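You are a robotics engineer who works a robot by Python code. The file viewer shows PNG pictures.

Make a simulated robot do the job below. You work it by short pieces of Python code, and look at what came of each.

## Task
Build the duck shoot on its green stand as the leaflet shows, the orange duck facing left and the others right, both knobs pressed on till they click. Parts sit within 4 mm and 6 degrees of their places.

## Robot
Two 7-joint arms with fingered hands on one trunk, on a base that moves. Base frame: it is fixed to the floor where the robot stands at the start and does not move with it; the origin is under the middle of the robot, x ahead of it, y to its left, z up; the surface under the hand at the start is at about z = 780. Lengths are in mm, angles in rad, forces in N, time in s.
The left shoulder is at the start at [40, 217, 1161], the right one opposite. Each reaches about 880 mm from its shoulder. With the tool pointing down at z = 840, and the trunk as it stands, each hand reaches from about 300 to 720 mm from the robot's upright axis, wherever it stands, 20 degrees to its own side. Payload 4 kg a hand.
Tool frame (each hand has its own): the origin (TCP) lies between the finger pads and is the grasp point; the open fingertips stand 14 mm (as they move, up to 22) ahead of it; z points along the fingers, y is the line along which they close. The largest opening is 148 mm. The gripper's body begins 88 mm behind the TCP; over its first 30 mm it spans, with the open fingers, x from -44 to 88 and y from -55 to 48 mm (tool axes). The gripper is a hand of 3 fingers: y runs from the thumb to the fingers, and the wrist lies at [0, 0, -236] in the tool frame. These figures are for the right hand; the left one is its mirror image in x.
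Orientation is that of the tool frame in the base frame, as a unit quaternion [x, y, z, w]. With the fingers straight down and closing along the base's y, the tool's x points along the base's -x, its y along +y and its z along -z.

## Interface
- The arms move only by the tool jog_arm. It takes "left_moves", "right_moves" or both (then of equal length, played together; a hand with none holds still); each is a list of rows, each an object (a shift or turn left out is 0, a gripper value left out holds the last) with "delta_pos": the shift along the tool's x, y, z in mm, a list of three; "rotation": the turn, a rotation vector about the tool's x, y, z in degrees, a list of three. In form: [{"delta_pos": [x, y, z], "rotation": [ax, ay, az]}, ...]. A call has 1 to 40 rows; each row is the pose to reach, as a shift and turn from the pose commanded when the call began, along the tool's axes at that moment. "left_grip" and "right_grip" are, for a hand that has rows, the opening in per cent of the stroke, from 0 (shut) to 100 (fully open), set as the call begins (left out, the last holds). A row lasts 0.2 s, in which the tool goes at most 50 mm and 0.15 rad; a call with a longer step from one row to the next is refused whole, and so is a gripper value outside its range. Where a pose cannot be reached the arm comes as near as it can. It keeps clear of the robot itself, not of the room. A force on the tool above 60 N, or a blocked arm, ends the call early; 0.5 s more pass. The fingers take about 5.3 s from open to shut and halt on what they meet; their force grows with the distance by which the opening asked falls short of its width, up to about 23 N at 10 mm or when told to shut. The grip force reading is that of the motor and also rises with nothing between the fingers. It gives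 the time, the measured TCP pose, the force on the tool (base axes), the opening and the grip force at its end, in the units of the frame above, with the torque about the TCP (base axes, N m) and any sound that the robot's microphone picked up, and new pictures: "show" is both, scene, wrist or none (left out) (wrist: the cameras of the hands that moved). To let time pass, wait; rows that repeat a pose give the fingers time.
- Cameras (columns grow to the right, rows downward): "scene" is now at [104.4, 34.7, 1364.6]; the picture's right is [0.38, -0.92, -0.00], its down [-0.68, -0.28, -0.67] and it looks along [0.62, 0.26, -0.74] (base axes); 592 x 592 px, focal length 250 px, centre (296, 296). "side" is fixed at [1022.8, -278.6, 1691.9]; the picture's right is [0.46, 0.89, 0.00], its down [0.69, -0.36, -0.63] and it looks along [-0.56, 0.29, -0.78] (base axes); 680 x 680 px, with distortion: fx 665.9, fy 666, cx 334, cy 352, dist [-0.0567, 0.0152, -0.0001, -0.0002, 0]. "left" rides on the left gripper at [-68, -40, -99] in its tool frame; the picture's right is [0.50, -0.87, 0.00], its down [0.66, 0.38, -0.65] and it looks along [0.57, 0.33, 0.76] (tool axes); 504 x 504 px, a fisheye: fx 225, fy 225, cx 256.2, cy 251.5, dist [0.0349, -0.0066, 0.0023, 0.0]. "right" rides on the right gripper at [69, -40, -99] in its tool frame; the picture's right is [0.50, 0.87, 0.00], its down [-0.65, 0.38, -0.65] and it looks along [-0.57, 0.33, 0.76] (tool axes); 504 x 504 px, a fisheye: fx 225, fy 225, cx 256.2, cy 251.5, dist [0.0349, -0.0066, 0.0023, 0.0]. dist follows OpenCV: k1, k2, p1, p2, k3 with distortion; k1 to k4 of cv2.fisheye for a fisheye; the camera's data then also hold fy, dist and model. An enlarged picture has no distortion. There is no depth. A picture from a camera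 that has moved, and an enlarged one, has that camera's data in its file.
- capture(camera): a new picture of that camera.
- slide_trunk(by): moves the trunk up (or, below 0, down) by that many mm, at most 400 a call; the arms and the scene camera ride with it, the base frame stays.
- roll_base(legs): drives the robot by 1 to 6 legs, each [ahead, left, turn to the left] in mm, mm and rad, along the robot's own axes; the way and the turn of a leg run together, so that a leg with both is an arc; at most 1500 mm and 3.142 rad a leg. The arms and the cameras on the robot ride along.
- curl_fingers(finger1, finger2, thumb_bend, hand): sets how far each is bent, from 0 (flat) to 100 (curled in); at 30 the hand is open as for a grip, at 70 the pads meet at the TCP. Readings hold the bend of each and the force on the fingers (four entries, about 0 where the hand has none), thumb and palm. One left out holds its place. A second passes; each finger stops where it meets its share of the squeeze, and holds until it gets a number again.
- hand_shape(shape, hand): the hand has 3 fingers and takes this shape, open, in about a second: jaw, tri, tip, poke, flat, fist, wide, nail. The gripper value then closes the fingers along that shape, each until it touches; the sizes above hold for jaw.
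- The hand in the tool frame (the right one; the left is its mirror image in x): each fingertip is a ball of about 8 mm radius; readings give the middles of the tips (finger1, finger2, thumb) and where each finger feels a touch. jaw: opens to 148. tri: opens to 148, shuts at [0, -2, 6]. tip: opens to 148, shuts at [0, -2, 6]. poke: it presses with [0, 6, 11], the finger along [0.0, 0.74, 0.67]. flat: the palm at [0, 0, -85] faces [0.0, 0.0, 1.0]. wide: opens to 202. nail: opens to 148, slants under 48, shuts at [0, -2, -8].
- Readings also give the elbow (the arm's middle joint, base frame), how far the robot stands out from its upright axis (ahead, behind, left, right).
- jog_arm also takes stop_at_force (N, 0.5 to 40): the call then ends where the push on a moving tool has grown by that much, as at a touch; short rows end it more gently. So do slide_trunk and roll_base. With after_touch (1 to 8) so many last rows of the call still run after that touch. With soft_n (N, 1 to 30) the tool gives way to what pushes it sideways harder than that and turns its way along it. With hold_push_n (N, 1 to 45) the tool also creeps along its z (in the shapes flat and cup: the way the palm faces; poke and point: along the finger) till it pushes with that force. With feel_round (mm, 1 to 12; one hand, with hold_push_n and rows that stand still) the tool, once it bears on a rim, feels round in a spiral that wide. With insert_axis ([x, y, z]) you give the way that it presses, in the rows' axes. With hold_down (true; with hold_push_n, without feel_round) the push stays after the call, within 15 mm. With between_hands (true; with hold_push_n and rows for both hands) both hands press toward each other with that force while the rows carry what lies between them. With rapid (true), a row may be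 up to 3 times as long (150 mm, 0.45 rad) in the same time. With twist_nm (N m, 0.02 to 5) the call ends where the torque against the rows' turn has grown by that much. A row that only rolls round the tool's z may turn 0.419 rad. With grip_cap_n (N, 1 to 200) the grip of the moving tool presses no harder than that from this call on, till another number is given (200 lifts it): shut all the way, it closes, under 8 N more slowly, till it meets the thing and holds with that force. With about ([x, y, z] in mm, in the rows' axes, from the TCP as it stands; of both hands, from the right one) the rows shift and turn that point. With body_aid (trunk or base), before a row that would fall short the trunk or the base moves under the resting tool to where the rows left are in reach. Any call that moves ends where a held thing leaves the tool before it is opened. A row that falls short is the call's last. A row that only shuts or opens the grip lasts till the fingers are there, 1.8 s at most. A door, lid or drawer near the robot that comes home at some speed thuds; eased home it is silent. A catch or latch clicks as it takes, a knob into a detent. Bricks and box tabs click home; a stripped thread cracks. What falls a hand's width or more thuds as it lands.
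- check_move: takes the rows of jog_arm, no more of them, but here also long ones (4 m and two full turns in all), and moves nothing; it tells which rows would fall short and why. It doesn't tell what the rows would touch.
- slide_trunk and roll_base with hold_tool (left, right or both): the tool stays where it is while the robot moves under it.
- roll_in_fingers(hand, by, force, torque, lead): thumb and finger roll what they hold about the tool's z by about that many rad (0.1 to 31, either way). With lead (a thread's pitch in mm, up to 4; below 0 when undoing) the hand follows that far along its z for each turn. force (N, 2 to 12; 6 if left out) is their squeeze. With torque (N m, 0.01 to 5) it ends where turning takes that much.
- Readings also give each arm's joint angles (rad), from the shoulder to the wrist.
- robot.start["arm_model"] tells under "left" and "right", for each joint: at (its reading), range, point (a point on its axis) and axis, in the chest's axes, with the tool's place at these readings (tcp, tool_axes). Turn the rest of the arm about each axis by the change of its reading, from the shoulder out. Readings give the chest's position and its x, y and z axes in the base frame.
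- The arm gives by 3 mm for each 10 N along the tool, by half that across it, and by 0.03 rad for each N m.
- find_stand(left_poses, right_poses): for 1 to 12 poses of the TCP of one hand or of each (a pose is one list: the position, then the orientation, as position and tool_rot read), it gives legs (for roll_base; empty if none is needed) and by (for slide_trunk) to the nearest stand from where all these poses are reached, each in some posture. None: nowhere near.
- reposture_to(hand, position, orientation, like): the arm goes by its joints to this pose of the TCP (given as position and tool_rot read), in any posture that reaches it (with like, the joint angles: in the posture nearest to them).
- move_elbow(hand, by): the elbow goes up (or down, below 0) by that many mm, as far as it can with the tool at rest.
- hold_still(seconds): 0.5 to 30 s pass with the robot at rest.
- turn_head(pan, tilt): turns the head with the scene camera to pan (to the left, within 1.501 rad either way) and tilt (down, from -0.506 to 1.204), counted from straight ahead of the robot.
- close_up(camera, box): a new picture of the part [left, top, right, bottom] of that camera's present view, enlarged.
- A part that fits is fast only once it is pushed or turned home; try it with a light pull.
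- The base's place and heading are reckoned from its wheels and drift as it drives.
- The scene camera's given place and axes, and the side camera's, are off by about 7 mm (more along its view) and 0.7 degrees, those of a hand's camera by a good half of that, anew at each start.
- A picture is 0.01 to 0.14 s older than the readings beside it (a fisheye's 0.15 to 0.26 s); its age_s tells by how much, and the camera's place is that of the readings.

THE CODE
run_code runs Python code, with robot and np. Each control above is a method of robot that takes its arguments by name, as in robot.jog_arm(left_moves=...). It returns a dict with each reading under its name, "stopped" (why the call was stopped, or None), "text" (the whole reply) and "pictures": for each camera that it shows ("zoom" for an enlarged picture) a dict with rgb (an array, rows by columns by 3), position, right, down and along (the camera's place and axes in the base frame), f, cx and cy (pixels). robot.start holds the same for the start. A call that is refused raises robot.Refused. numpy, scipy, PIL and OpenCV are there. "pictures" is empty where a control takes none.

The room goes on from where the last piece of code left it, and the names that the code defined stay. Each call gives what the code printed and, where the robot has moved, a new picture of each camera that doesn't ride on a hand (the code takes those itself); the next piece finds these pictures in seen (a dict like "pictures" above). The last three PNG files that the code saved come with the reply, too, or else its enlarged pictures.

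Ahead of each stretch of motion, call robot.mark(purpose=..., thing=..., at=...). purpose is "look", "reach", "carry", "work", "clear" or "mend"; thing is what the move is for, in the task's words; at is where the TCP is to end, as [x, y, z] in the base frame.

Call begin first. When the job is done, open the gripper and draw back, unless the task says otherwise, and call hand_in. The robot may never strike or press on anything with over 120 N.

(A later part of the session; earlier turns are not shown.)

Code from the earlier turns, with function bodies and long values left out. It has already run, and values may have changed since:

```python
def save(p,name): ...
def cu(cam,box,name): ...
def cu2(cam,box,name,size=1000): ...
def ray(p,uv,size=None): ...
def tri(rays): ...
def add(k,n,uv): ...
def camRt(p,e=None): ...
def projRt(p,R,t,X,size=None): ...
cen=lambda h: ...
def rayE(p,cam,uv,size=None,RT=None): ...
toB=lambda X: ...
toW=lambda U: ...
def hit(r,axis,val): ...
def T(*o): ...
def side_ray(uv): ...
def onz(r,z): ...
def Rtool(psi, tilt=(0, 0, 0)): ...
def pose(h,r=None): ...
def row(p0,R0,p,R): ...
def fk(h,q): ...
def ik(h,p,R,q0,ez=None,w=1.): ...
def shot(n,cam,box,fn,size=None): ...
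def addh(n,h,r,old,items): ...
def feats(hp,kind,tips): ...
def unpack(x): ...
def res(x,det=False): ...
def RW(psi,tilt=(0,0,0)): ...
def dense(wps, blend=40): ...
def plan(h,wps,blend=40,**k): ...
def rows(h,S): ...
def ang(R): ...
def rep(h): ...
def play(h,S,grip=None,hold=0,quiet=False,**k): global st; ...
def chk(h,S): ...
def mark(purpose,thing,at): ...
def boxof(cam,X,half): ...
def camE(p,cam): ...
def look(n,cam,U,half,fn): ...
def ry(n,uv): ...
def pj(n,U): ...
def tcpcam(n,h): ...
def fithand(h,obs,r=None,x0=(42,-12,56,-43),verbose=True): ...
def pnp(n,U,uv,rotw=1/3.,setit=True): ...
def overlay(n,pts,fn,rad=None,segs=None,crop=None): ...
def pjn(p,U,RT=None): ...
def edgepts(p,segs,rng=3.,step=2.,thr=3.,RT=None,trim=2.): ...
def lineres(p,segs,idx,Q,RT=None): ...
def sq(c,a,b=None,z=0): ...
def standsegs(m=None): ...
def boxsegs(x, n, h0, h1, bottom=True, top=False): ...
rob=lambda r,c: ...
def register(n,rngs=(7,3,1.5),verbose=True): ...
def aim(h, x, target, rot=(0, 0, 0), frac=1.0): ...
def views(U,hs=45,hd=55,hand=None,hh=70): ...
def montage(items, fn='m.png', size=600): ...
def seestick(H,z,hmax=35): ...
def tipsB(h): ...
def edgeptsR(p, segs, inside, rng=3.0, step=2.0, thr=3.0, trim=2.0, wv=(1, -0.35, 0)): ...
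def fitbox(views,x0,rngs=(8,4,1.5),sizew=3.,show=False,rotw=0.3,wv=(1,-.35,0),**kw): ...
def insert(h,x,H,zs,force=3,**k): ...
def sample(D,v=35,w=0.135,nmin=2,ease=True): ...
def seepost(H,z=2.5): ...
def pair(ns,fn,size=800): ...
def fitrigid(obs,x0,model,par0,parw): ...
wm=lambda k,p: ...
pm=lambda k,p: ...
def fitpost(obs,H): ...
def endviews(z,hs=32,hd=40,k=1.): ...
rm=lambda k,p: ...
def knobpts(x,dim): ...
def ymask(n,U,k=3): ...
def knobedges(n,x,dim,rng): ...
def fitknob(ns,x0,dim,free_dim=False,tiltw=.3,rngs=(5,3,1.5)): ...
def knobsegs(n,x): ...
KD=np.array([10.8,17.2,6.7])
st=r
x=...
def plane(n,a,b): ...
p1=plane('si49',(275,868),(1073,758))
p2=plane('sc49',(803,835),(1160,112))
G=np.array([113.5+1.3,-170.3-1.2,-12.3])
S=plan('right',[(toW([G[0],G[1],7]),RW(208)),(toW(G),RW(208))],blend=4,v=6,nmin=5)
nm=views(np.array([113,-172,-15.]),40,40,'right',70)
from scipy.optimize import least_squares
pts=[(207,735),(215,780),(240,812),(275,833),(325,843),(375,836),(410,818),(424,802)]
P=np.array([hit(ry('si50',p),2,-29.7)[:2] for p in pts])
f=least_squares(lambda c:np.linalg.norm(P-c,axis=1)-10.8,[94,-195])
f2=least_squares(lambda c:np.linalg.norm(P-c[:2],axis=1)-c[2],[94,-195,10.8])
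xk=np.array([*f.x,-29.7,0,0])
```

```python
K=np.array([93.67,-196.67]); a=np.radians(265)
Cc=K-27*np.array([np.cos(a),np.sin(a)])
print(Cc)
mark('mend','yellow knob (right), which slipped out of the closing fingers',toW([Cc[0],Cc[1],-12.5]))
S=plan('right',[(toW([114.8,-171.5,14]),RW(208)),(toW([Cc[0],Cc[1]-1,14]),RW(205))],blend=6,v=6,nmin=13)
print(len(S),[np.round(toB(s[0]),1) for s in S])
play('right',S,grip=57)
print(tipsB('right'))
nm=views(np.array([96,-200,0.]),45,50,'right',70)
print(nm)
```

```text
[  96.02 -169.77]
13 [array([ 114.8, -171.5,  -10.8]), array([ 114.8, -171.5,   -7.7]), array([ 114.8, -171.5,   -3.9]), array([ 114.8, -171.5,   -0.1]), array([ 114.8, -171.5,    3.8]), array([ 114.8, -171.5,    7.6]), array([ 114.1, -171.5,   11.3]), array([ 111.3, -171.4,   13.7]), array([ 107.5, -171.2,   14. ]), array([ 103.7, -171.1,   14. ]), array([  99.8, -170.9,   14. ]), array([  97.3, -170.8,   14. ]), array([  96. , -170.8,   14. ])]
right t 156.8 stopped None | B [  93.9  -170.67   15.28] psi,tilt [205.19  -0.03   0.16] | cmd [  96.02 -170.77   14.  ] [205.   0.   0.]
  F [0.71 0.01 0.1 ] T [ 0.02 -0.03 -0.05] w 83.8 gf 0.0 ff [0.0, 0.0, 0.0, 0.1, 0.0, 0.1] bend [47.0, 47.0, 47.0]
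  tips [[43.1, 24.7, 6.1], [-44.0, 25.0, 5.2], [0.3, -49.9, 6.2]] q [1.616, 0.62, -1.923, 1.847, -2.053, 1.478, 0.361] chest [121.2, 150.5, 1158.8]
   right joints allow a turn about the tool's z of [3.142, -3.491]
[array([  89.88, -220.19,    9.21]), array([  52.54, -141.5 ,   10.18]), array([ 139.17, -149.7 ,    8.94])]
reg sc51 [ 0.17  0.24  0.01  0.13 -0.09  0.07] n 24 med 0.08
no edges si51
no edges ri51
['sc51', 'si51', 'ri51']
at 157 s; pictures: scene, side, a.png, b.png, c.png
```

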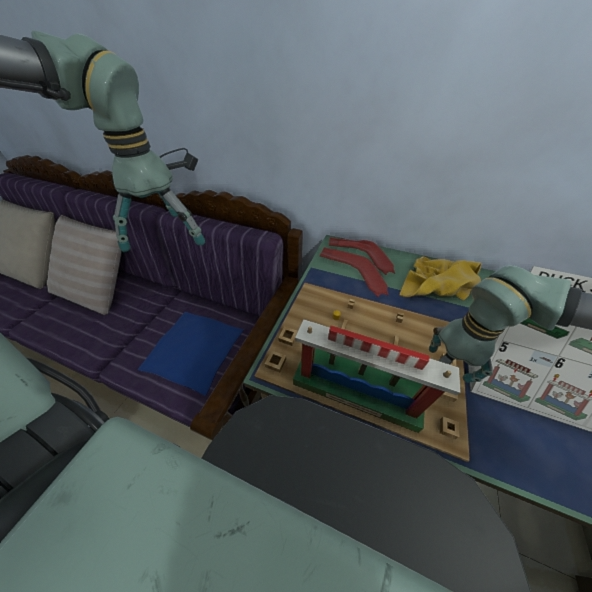

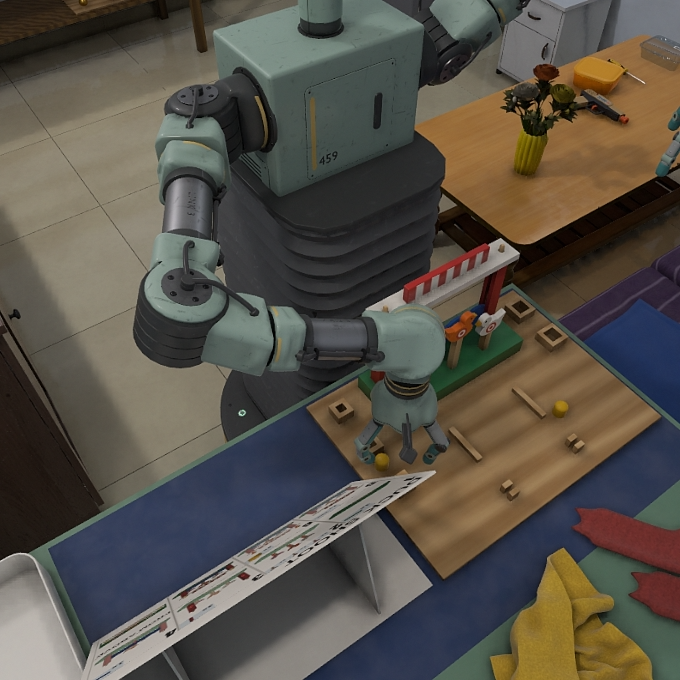

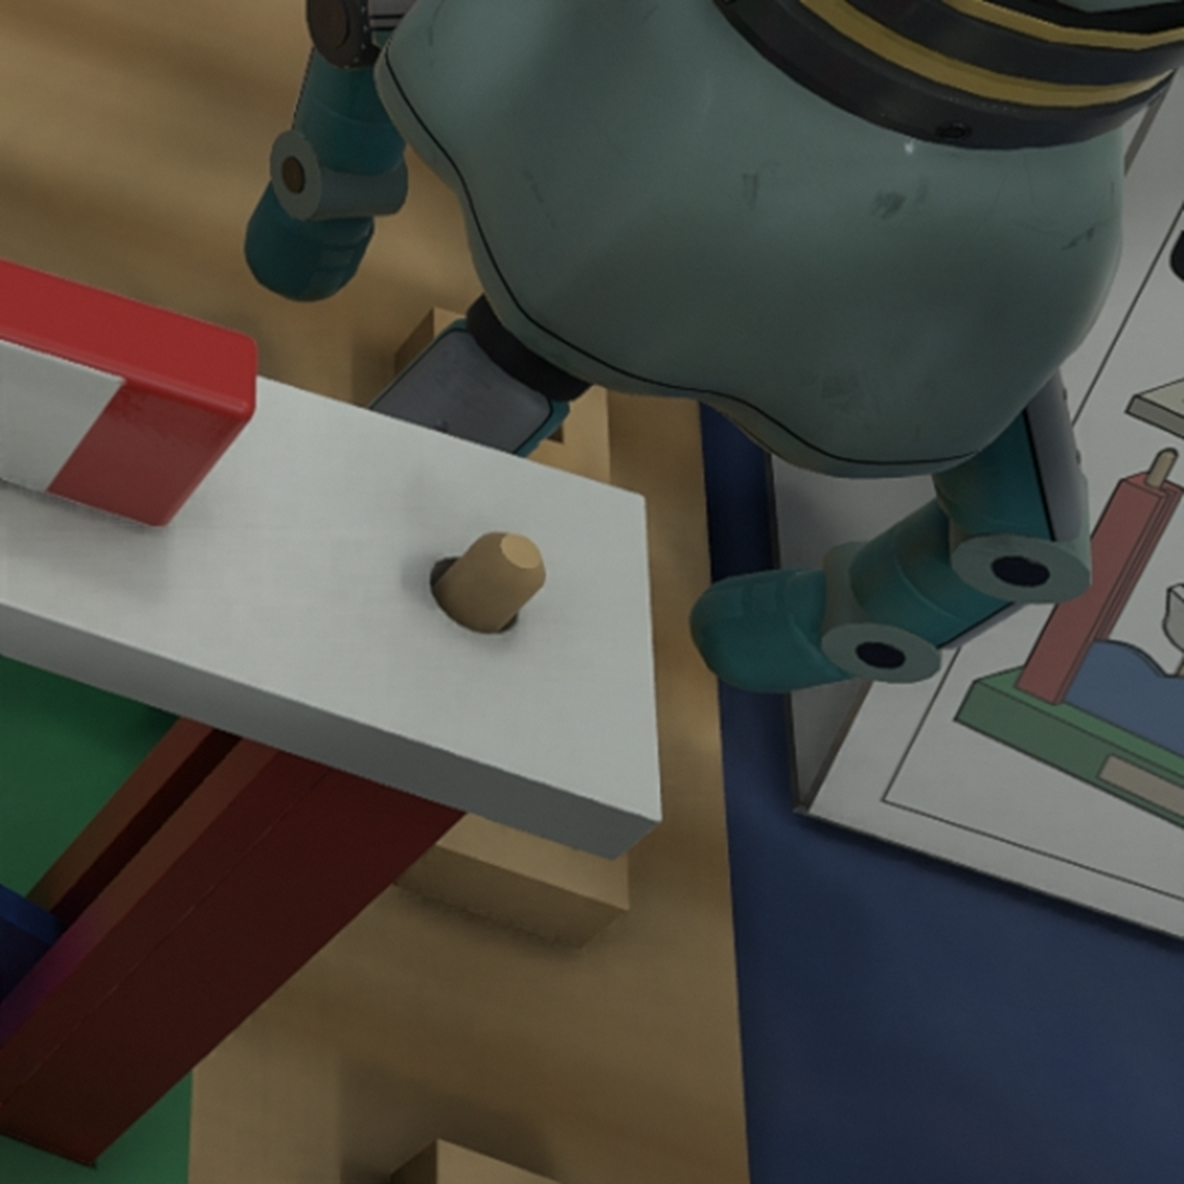

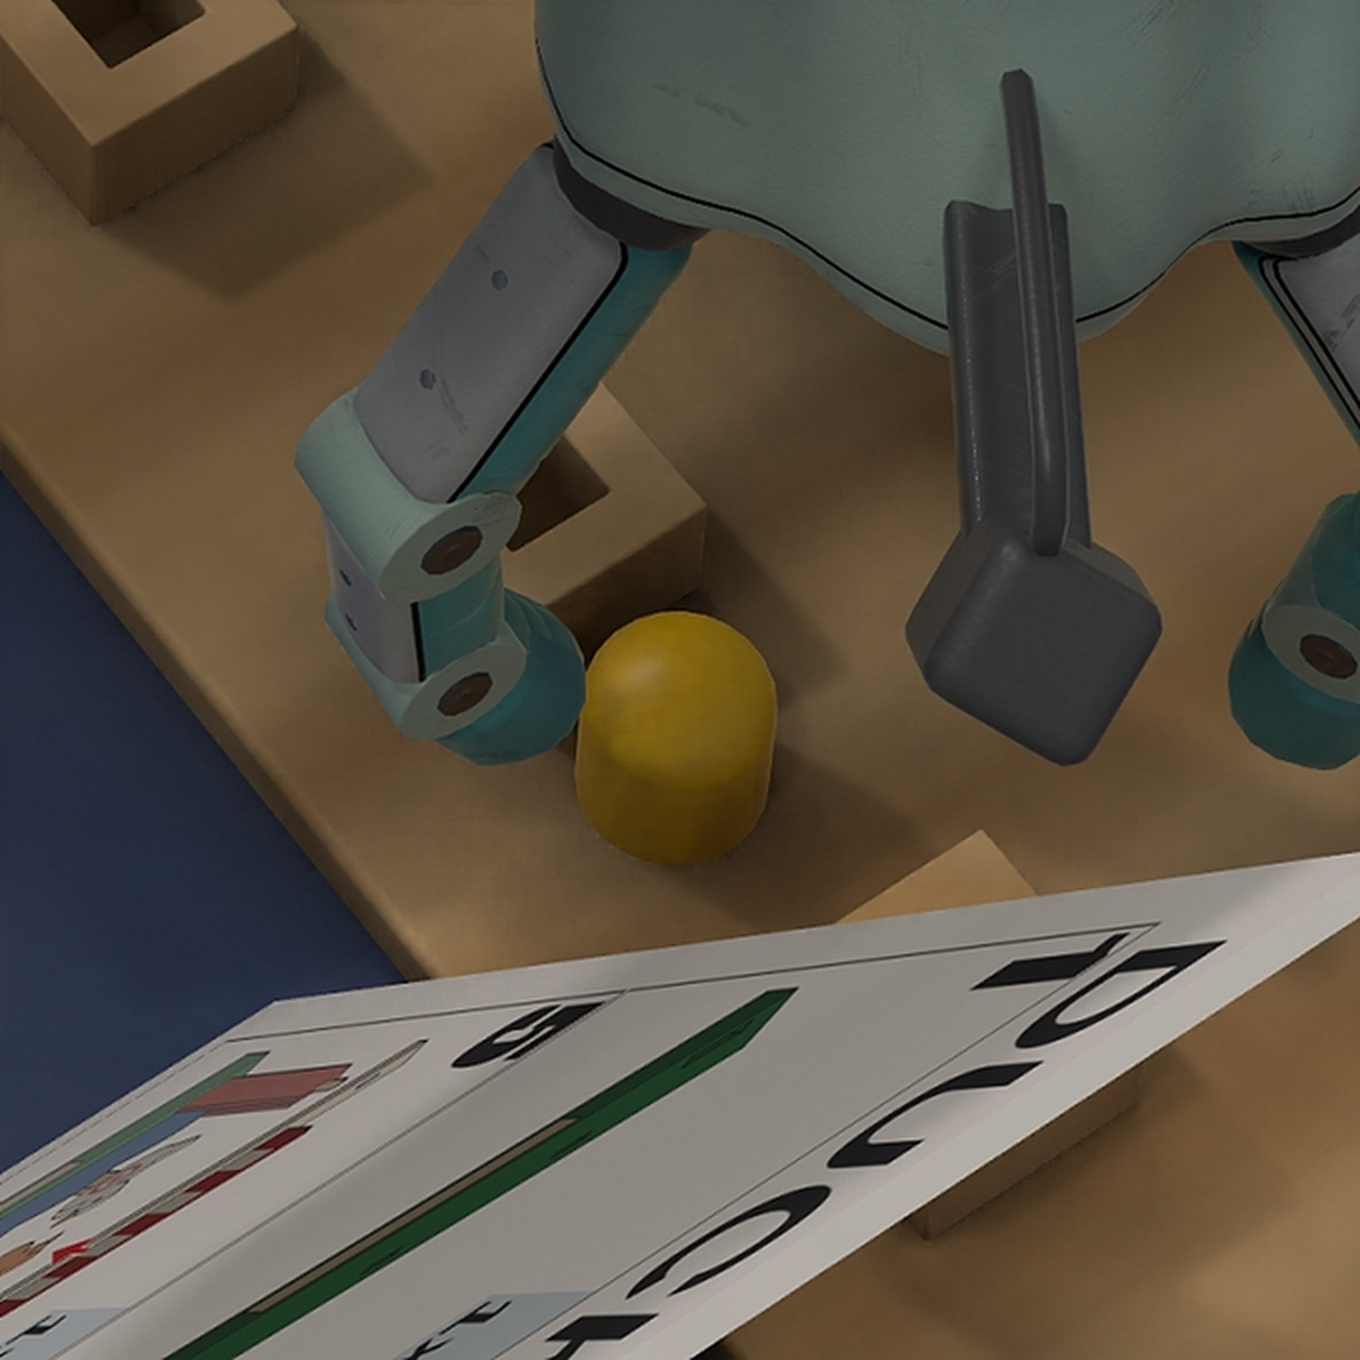

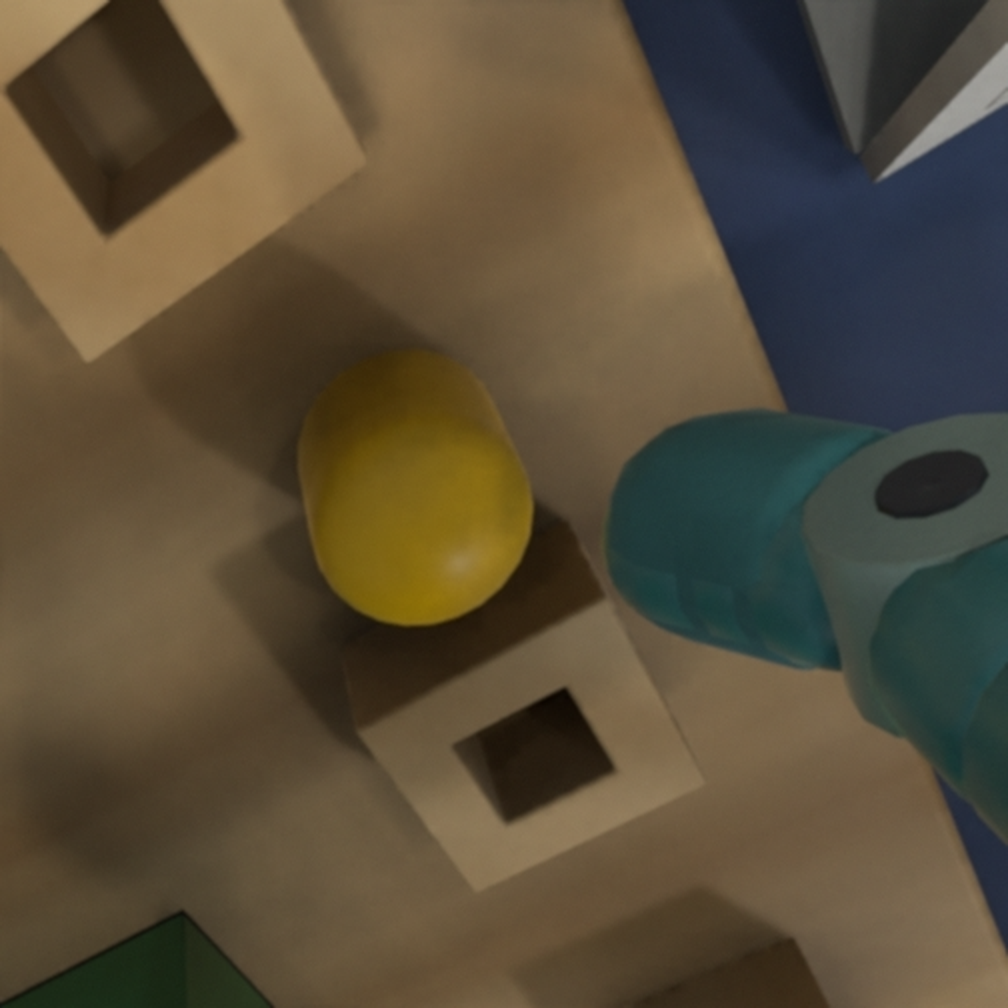

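```python
x=fithand('right',[('sc51','m',0,(1020,571)),('sc51','d',0,(880,656)),('si51','m',0,(451,550)),('si51','d',0,(465,693))],x0=(61,-14,66,-47))
print('tip',T(('sc51',(745,632)),('si51',(515,690))))
xk=fitknob(['si51'],np.array([93.7,-196.7,-29.7,0,0]),KD,tiltw=30)
print(xk)
print('knob',hit(ry('si51',(679,703)),2,-12.5))
print('finger2 line', tipsB('right'))
```

```text
offset [-0.21  1.67 -0.71] true TCP [  93.7  -169.     14.57] par [ 61.78 -13.68  65.13 -47.24] res [ 0.4  1.4  0.8  0.1  0.6 -0.5  1.   0.5]
tip (array([  90.65, -219.19,    8.95]), array([0.15, 0.15]))
knob [  93.06 -197.51  -29.2    -0.     -0.     10.8    17.2     6.7 ] [82] 0.21 sd [0.44 0.4  1.05 0.02 0.02]
[  93.06 -197.51  -29.2    -0.     -0.     10.8    17.2     6.7 ]
knob [  92.88 -197.27  -12.5 ]
finger2 line [array([  89.88, -220.19,    9.21]), array([  52.54, -141.5 ,   10.18]), array([ 139.17, -149.7 ,    8.94])]
at 157 s; pictures: none, as the robot has not moved
```

```python
G=np.array([95.2,-170.8,-12.0])
S=plan('right',[(toW(G),RW(205))],v=6,nmin=5)
r=play('right',S,stop_at_force=4)
print(tipsB('right'))
nm=views(np.array([96,-200,-5.]),45,45,'right',70)
print(nm)
```

```text
right t 158.1 stopped stopped in row 4 (right hand): the force on the tool changed by as much as was asked; the commanded pose now lies on the row's line, as far along as the tool got | B [  95.72 -169.09   11.78] psi,tilt [205.19   0.34   0.46] | cmd [  95.72 -169.09   11.78] [205.19   0.34   0.46]
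  F [ 1.28 -0.97  2.  ] T [0.06 0.07 0.  ] w 83.8 gf 0.0 ff [0.0, 2.2, 0.0, 0.0, 0.0, 0.0] bend [47.0, 47.0, 47.0]
  tips [[43.1, 24.7, 6.1], [-44.0, 25.0, 5.2], [0.3, -49.9, 6.2]] q [1.606, 0.618, -1.922, 1.836, -2.053, 1.473, 0.354] chest [121.5, 150.4, 1158.8]
   right_touch [None, [-46.3, 28.4, 12.5], None]
   right joints allow a turn about the tool's z of [3.142, -3.491]
   stopped in row 4 (right hand) the force on the tool changed by as much as was asked; the commanded pose now lies on the row's line, as far along as the tool got
[array([  91.67, -218.57,    5.42]), array([  54.33, -139.89,    7.09]), array([ 140.95, -148.09,    5.34])]
reg sc52 [ 0.23  0.23  0.03  0.12 -0.13  0.08] n 21 med 0.06
no edges si52
no edges ri52
['sc52', 'si52', 'ri52']
at 158 s; pictures: scene, side, a.png, b.png, c.png
```

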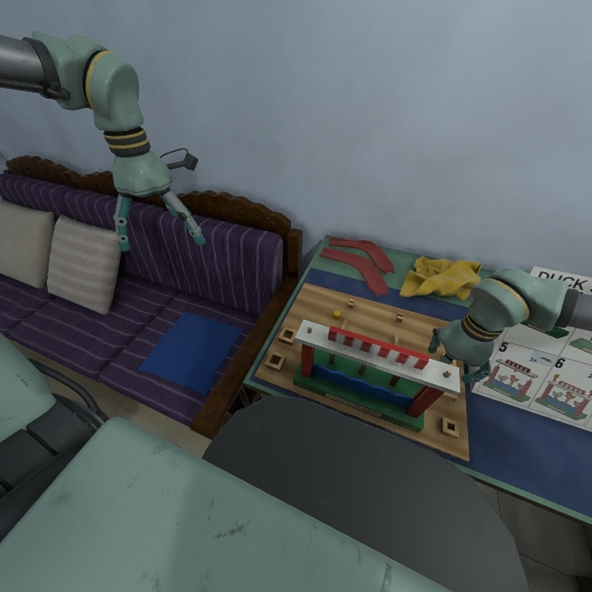

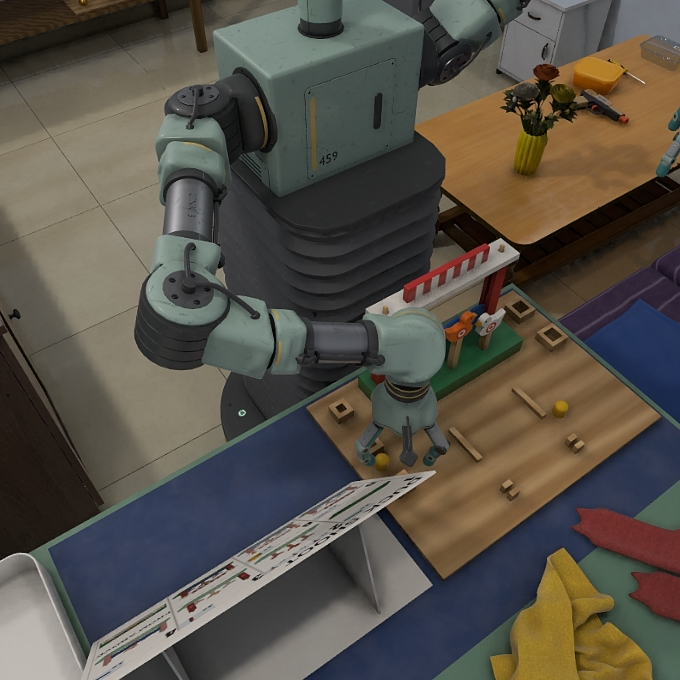

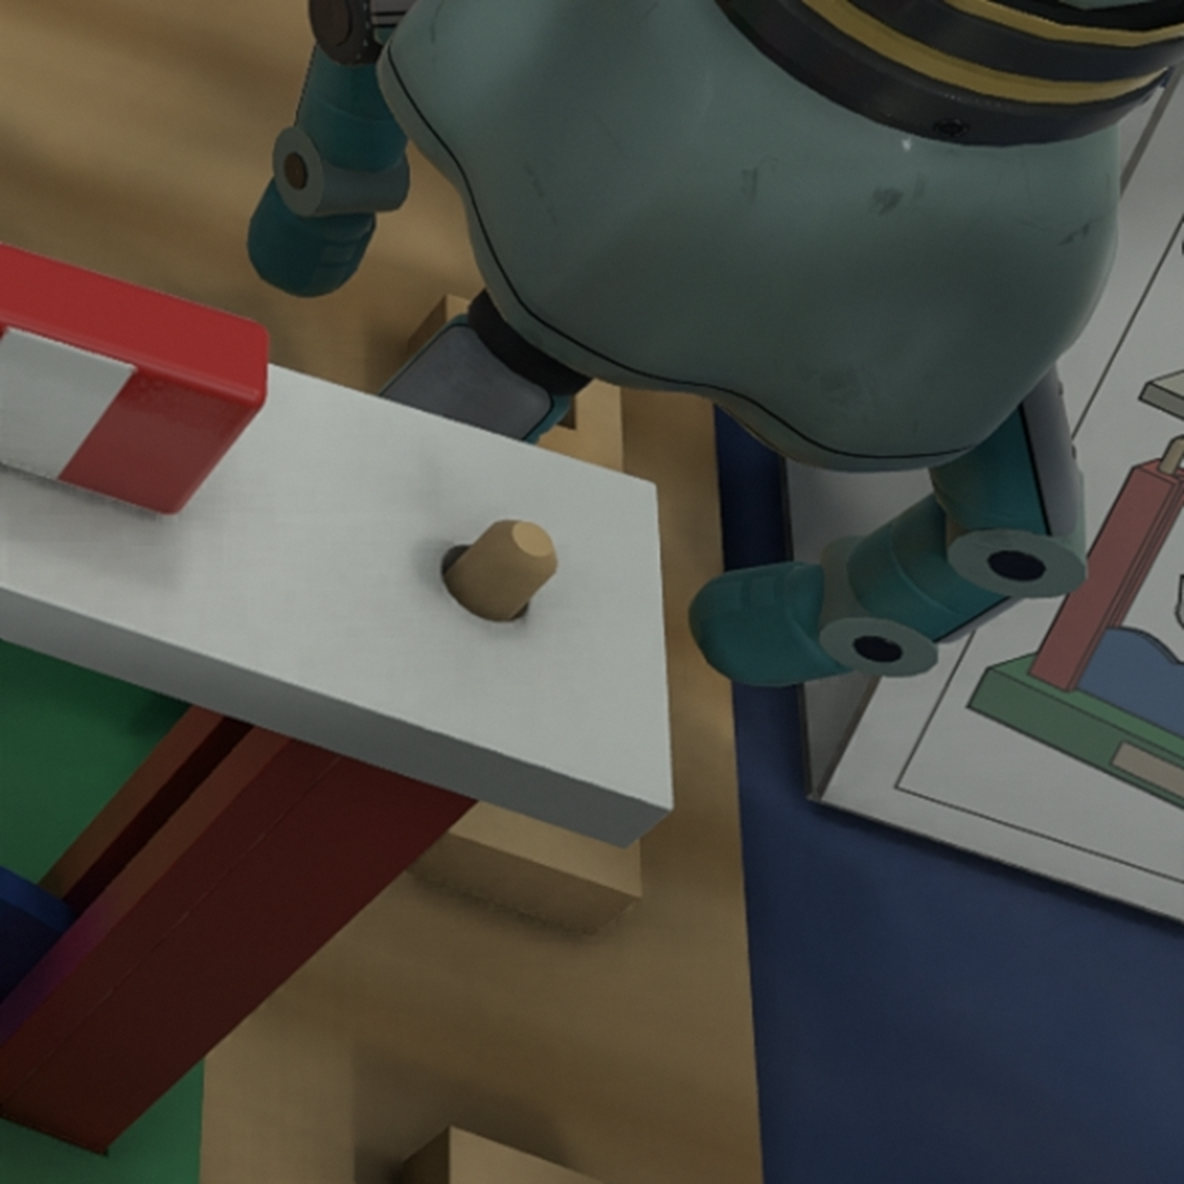

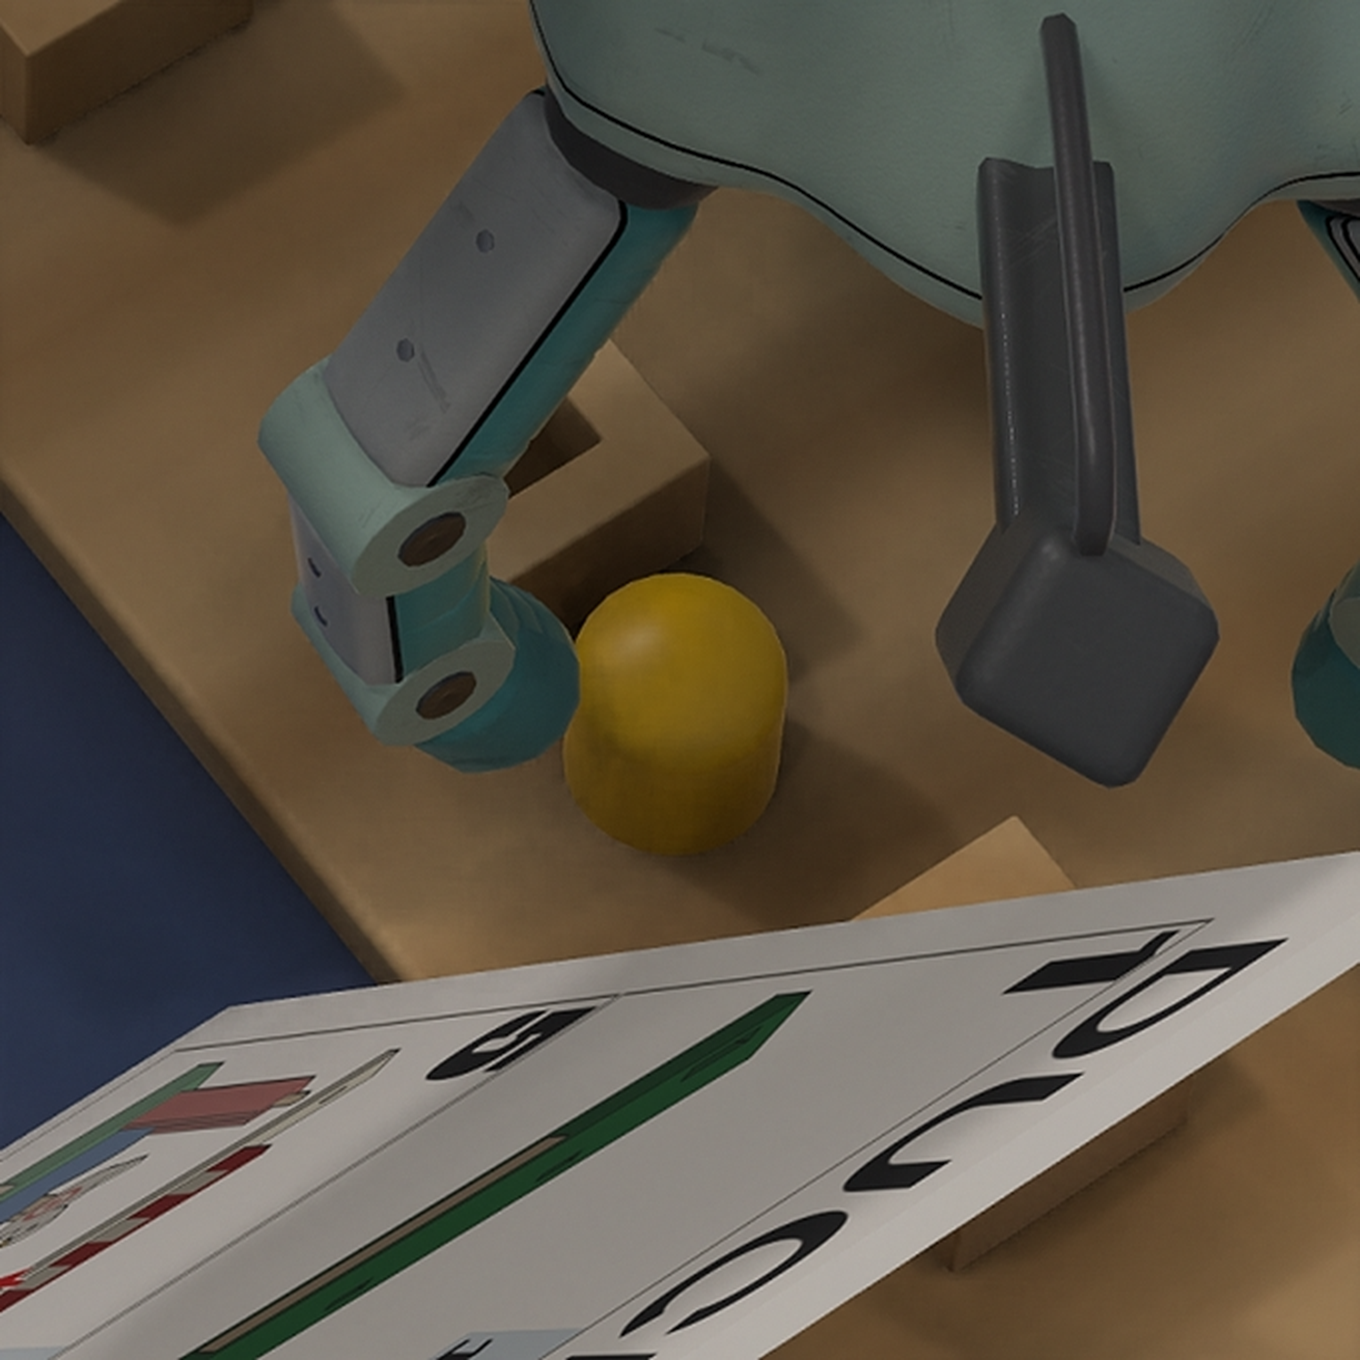

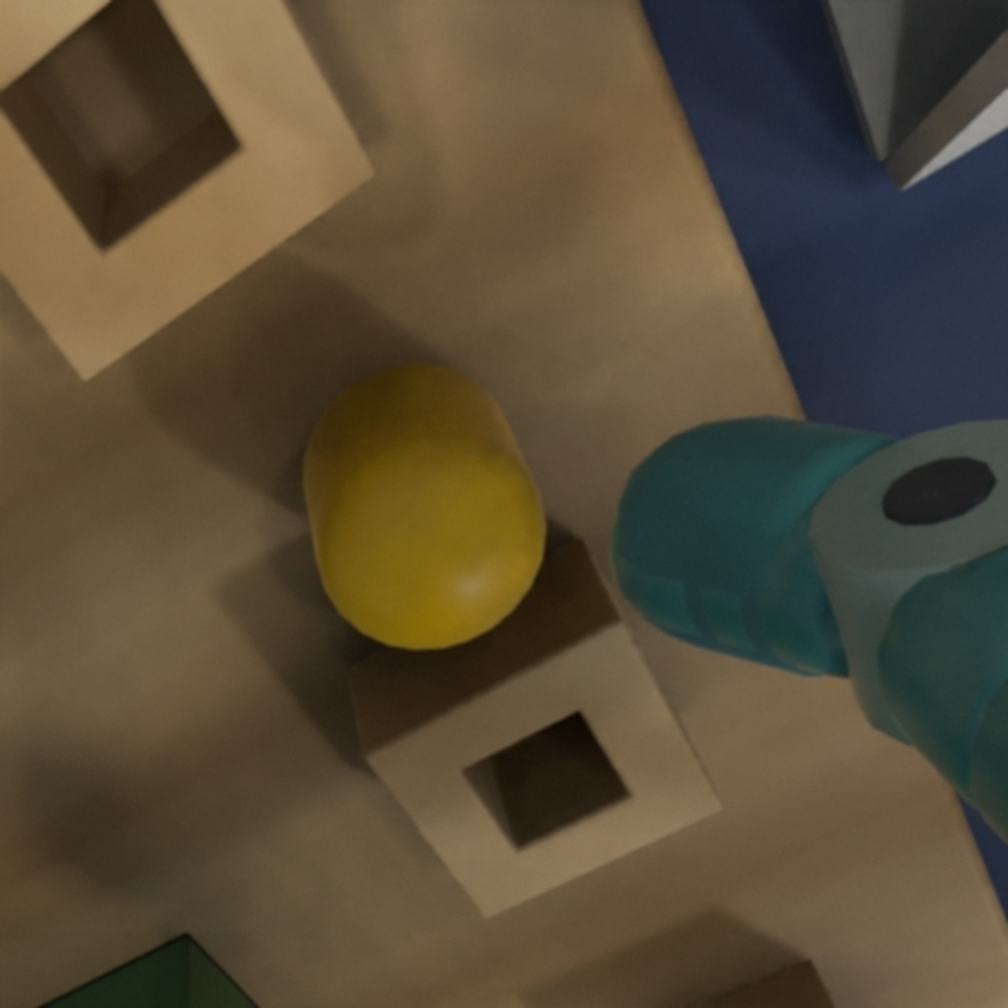

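```python
st=robot.curl_fingers(finger2=62,thumb_bend=62,hand='right')
rep('right')
tb=tipsB('right'); print(tb)
r2=np.hypot(*st['right_fingertips'][1][:2]); print('r2',r2)
if r2<26:
    G=np.array([95.4,-170.8,-12.0])
    S=plan('right',[(toW(G),RW(205))],v=6,nmin=5)
    r=play('right',S,stop_at_force=4)
    print(tipsB('right'))
nm=views(np.array([96,-195,-5.]),45,45,'right',70)
print(nm)
```

```text
right t 159.1 stopped None | B [  95.25 -169.64   11.08] psi,tilt [205.19  -0.03   0.16] | cmd [  95.72 -169.09   11.78] [205.19   0.34   0.46]
  F [ 0.44 -0.46  0.3 ] T [ 0.01 -0.04  0.01] w 49.3 gf 0.1 ff [0.1, 0.0, 0.0, 0.0, 0.0, 0.0] bend [47.0, 54.0, 62.0]
  tips [[43.1, 24.7, 6.1], [-31.4, 18.2, 5.9], [-0.3, -23.2, 6.0]] q [1.607, 0.618, -1.925, 1.841, -2.059, 1.473, 0.363] chest [121.2, 150.6, 1158.8]
   left_mean force [0.22, 0.07, -0.2]
   right_mean force [0.13, 0.02, 0.76]
[array([  91.23, -219.15,    5.01]), array([  65.4 , -148.97,    5.25]), array([ 116.1 , -159.49,    5.02])]
r2 36.29325006113395
reg sc53 [ 0.16  0.22  0.01  0.13 -0.09  0.06] n 33 med 0.04
no edges si53
no edges ri53
['sc53', 'si53', 'ri53']
at 159 s; pictures: scene, side, a.png, b.png, c.png
```

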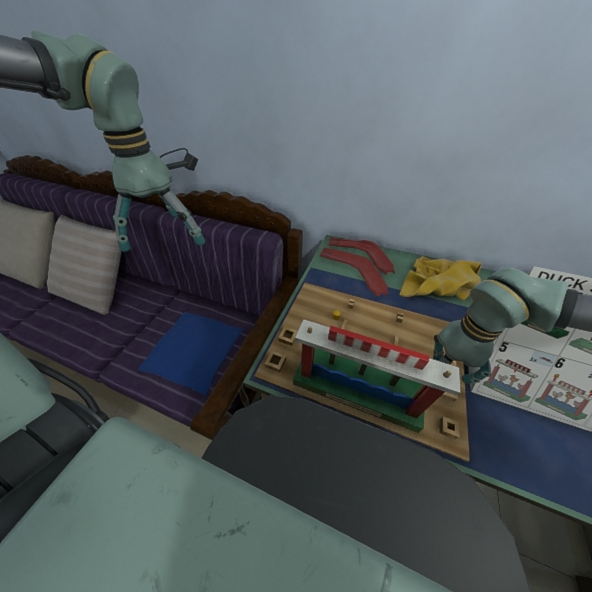

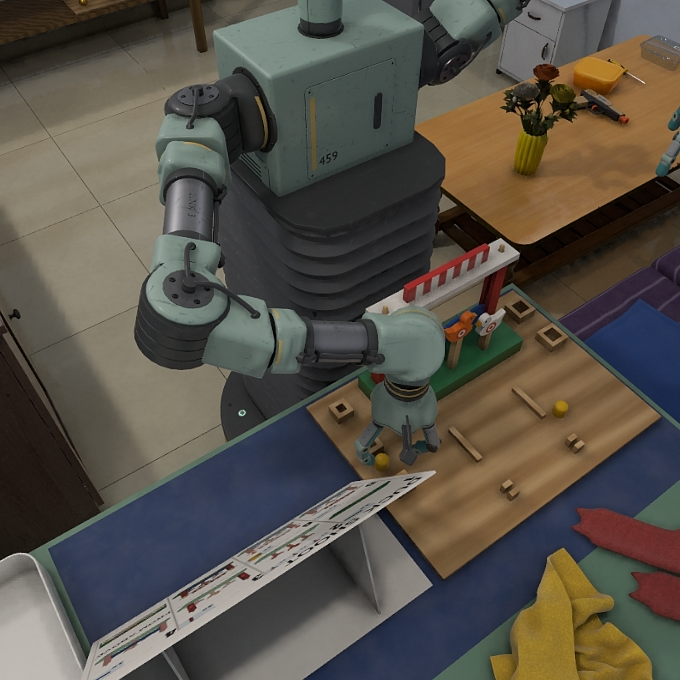

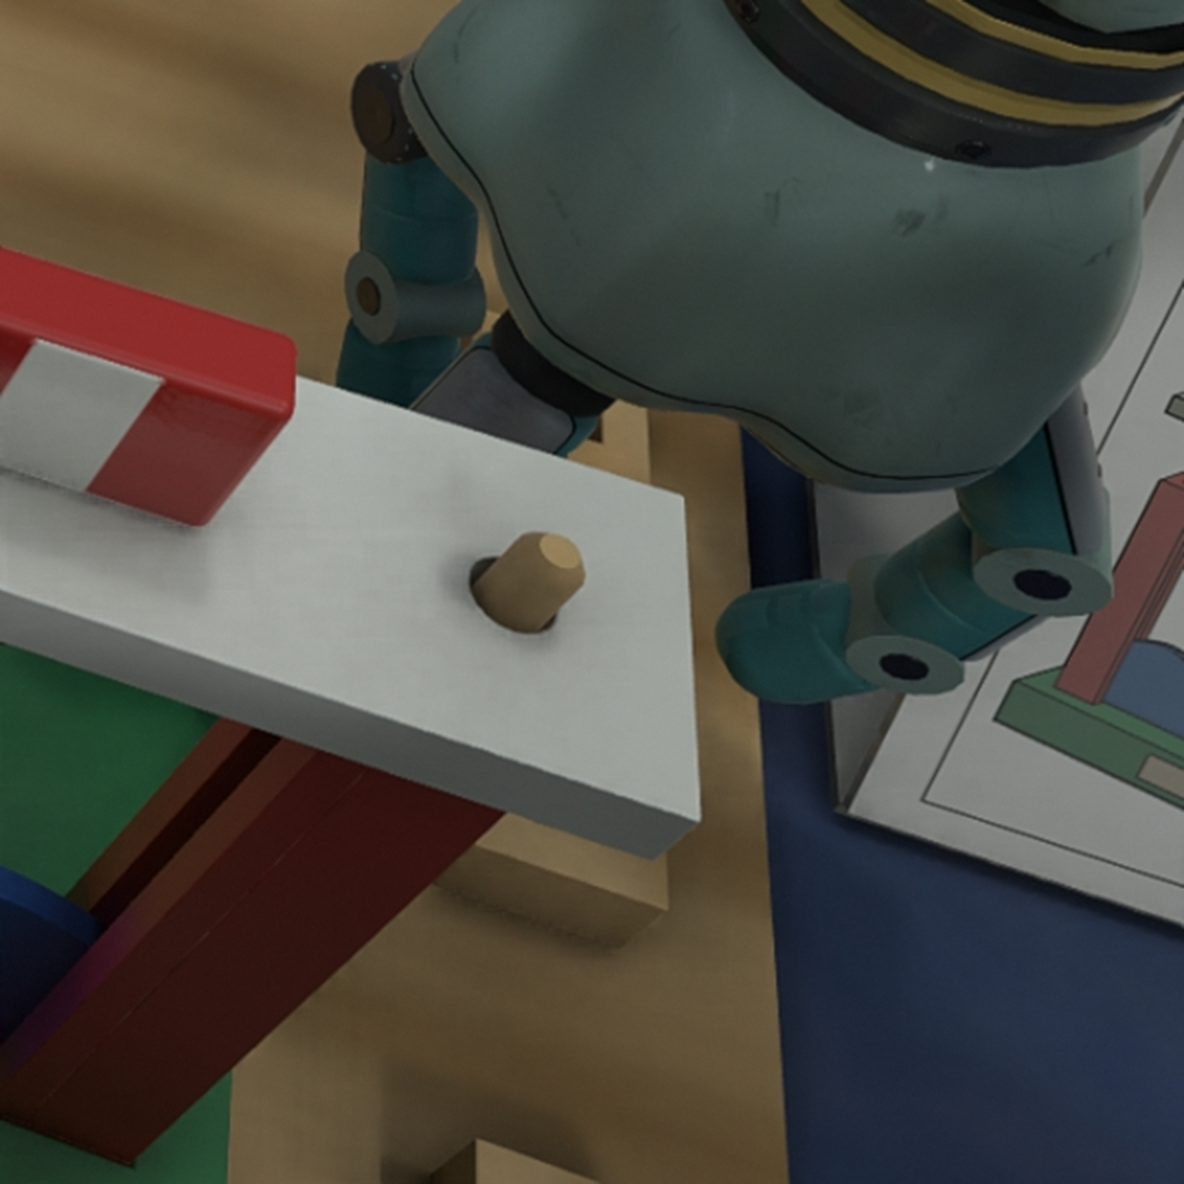

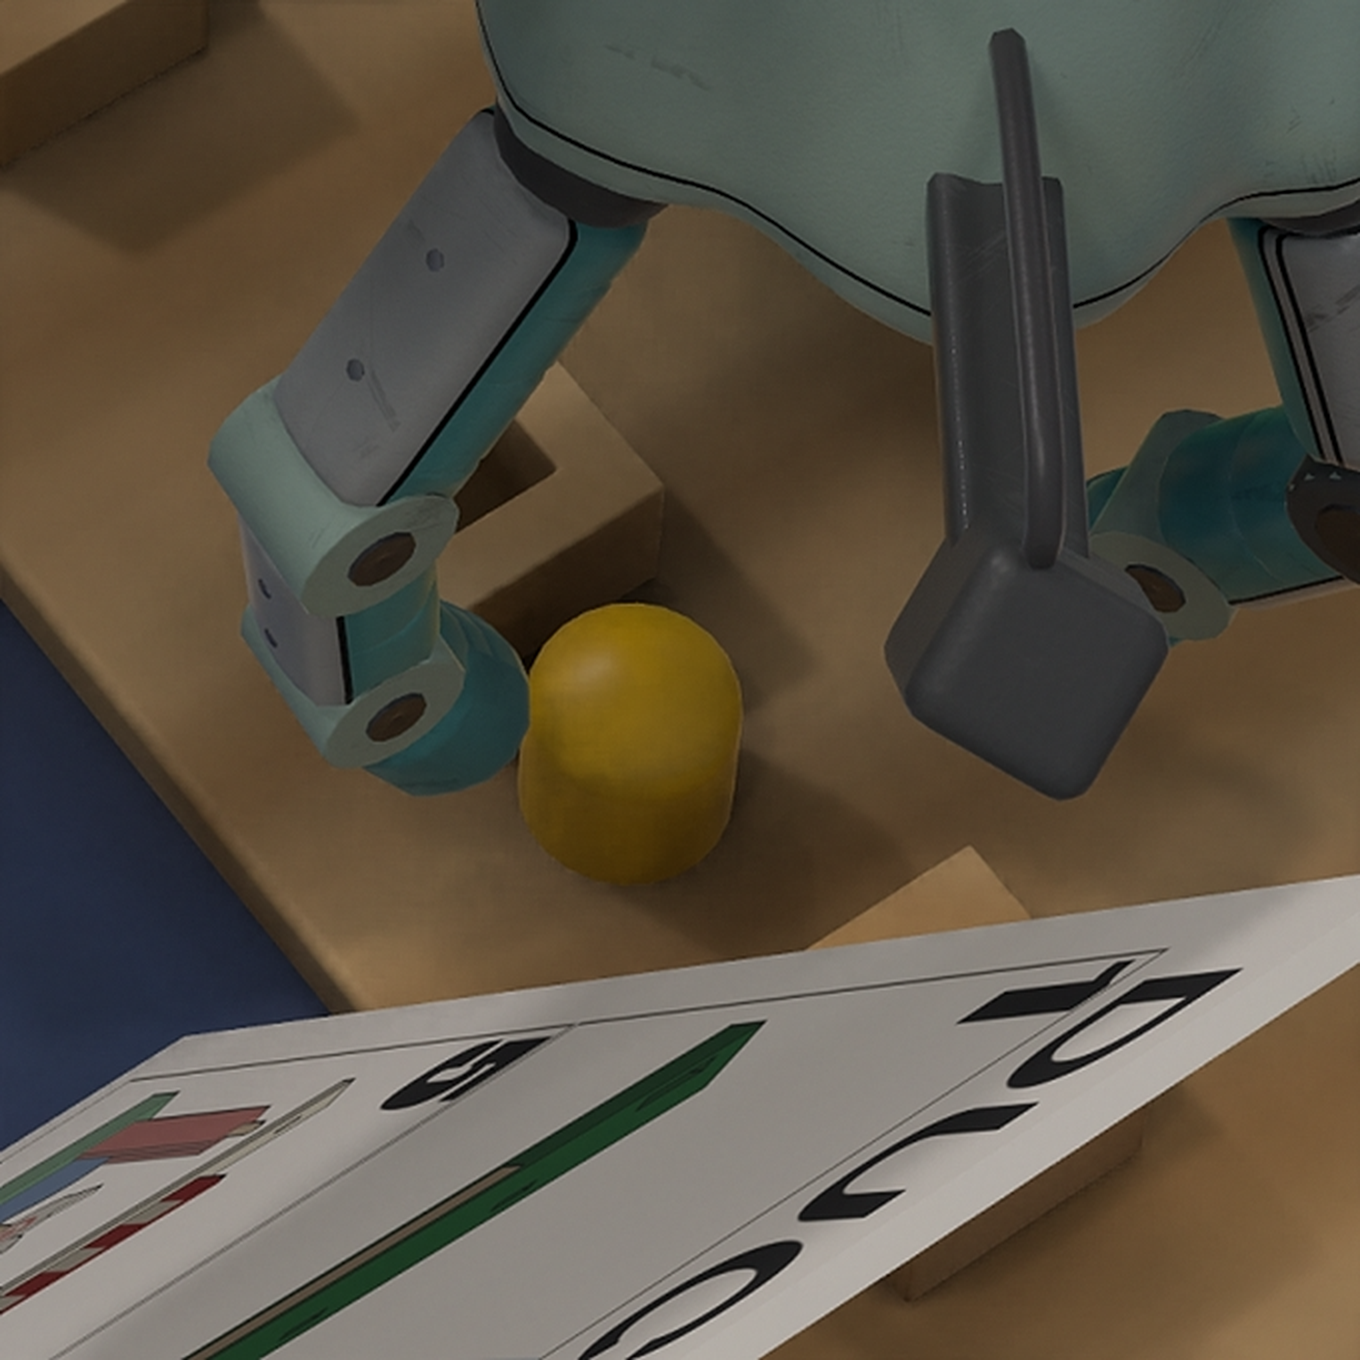

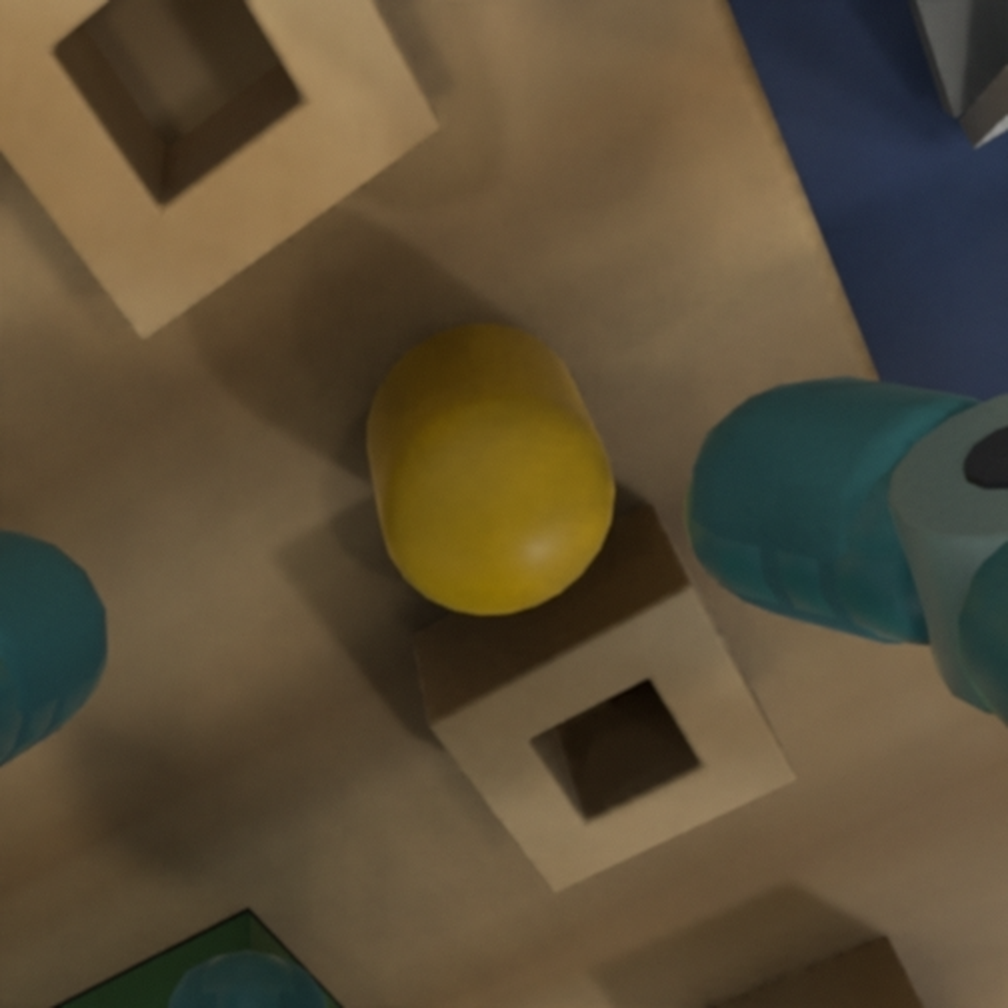

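```python
st=robot.curl_fingers(finger2=62,hand='right')
rep('right')
r2=np.hypot(*st['right_fingertips'][1][:2]); print('r2',r2)
if r2<26:
    G=np.array([95.4,-170.8,-12.0])
    S=plan('right',[(toW(G),RW(205))],v=6,nmin=5)
    r=play('right',S,stop_at_force=4)
    print(tipsB('right'))
nm=views(np.array([96,-190,-10.]),45,45,'right',70)
print(nm)
```

```text
right t 160.0 stopped None | B [  95.46 -169.56   11.18] psi,tilt [205.19  -0.03   0.16] | cmd [  95.72 -169.09   11.78] [205.19   0.34   0.46]
  F [-0.33 -0.97 -0.5 ] T [ 0.    0.   -0.03] w 49.3 gf 0.0 ff [0.0, 0.0, 0.1, 0.0, 0.0, 0.1] bend [47.0, 62.0, 62.0]
  tips [[43.1, 24.7, 6.1], [-20.0, 12.3, 5.5], [-0.3, -23.2, 6.0]] q [1.607, 0.618, -1.925, 1.841, -2.059, 1.473, 0.363] chest [121.2, 150.6, 1158.8]
   left_mean force [-0.24, 0.04, 0.03]
   right_mean force [-0.06, 0.03, -0.08]
r2 23.479565583715555
right t 161.7 stopped None | B [  94.5  -170.75  -13.52] psi,tilt [204.68  -0.41  -0.55] | cmd [  95.4 -170.8  -12. ] [205.   0.   0.]
  F [ 0.57 -0.28 -0.6 ] T [-0.02  0.   -0.02] w 49.3 gf 0.0 ff [0.0, 0.0, 0.0, 0.0, 0.0, 0.0] bend [47.0, 62.0, 62.0]
  tips [[43.1, 24.7, 6.1], [-20.3, 10.4, 5.4], [-0.3, -23.2, 6.0]] q [1.56, 0.611, -1.937, 1.826, -2.103, 1.44, 0.396] chest [121.3, 150.6, 1158.8]
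   right joints allow a turn about the tool's z of [3.142, -3.491]
[array([  90.11, -220.27,  -19.31]), array([  76.63, -156.68,  -19.19]), array([ 115.51, -160.83,  -19.39])]
reg sc54 [ 0.17  0.24  0.    0.13 -0.09  0.09] n 40 med 0.07
no edges si54
no edges ri54
['sc54', 'si54', 'ri54']
at 162 s; pictures: scene, side, a.png, b.png, c.png
```

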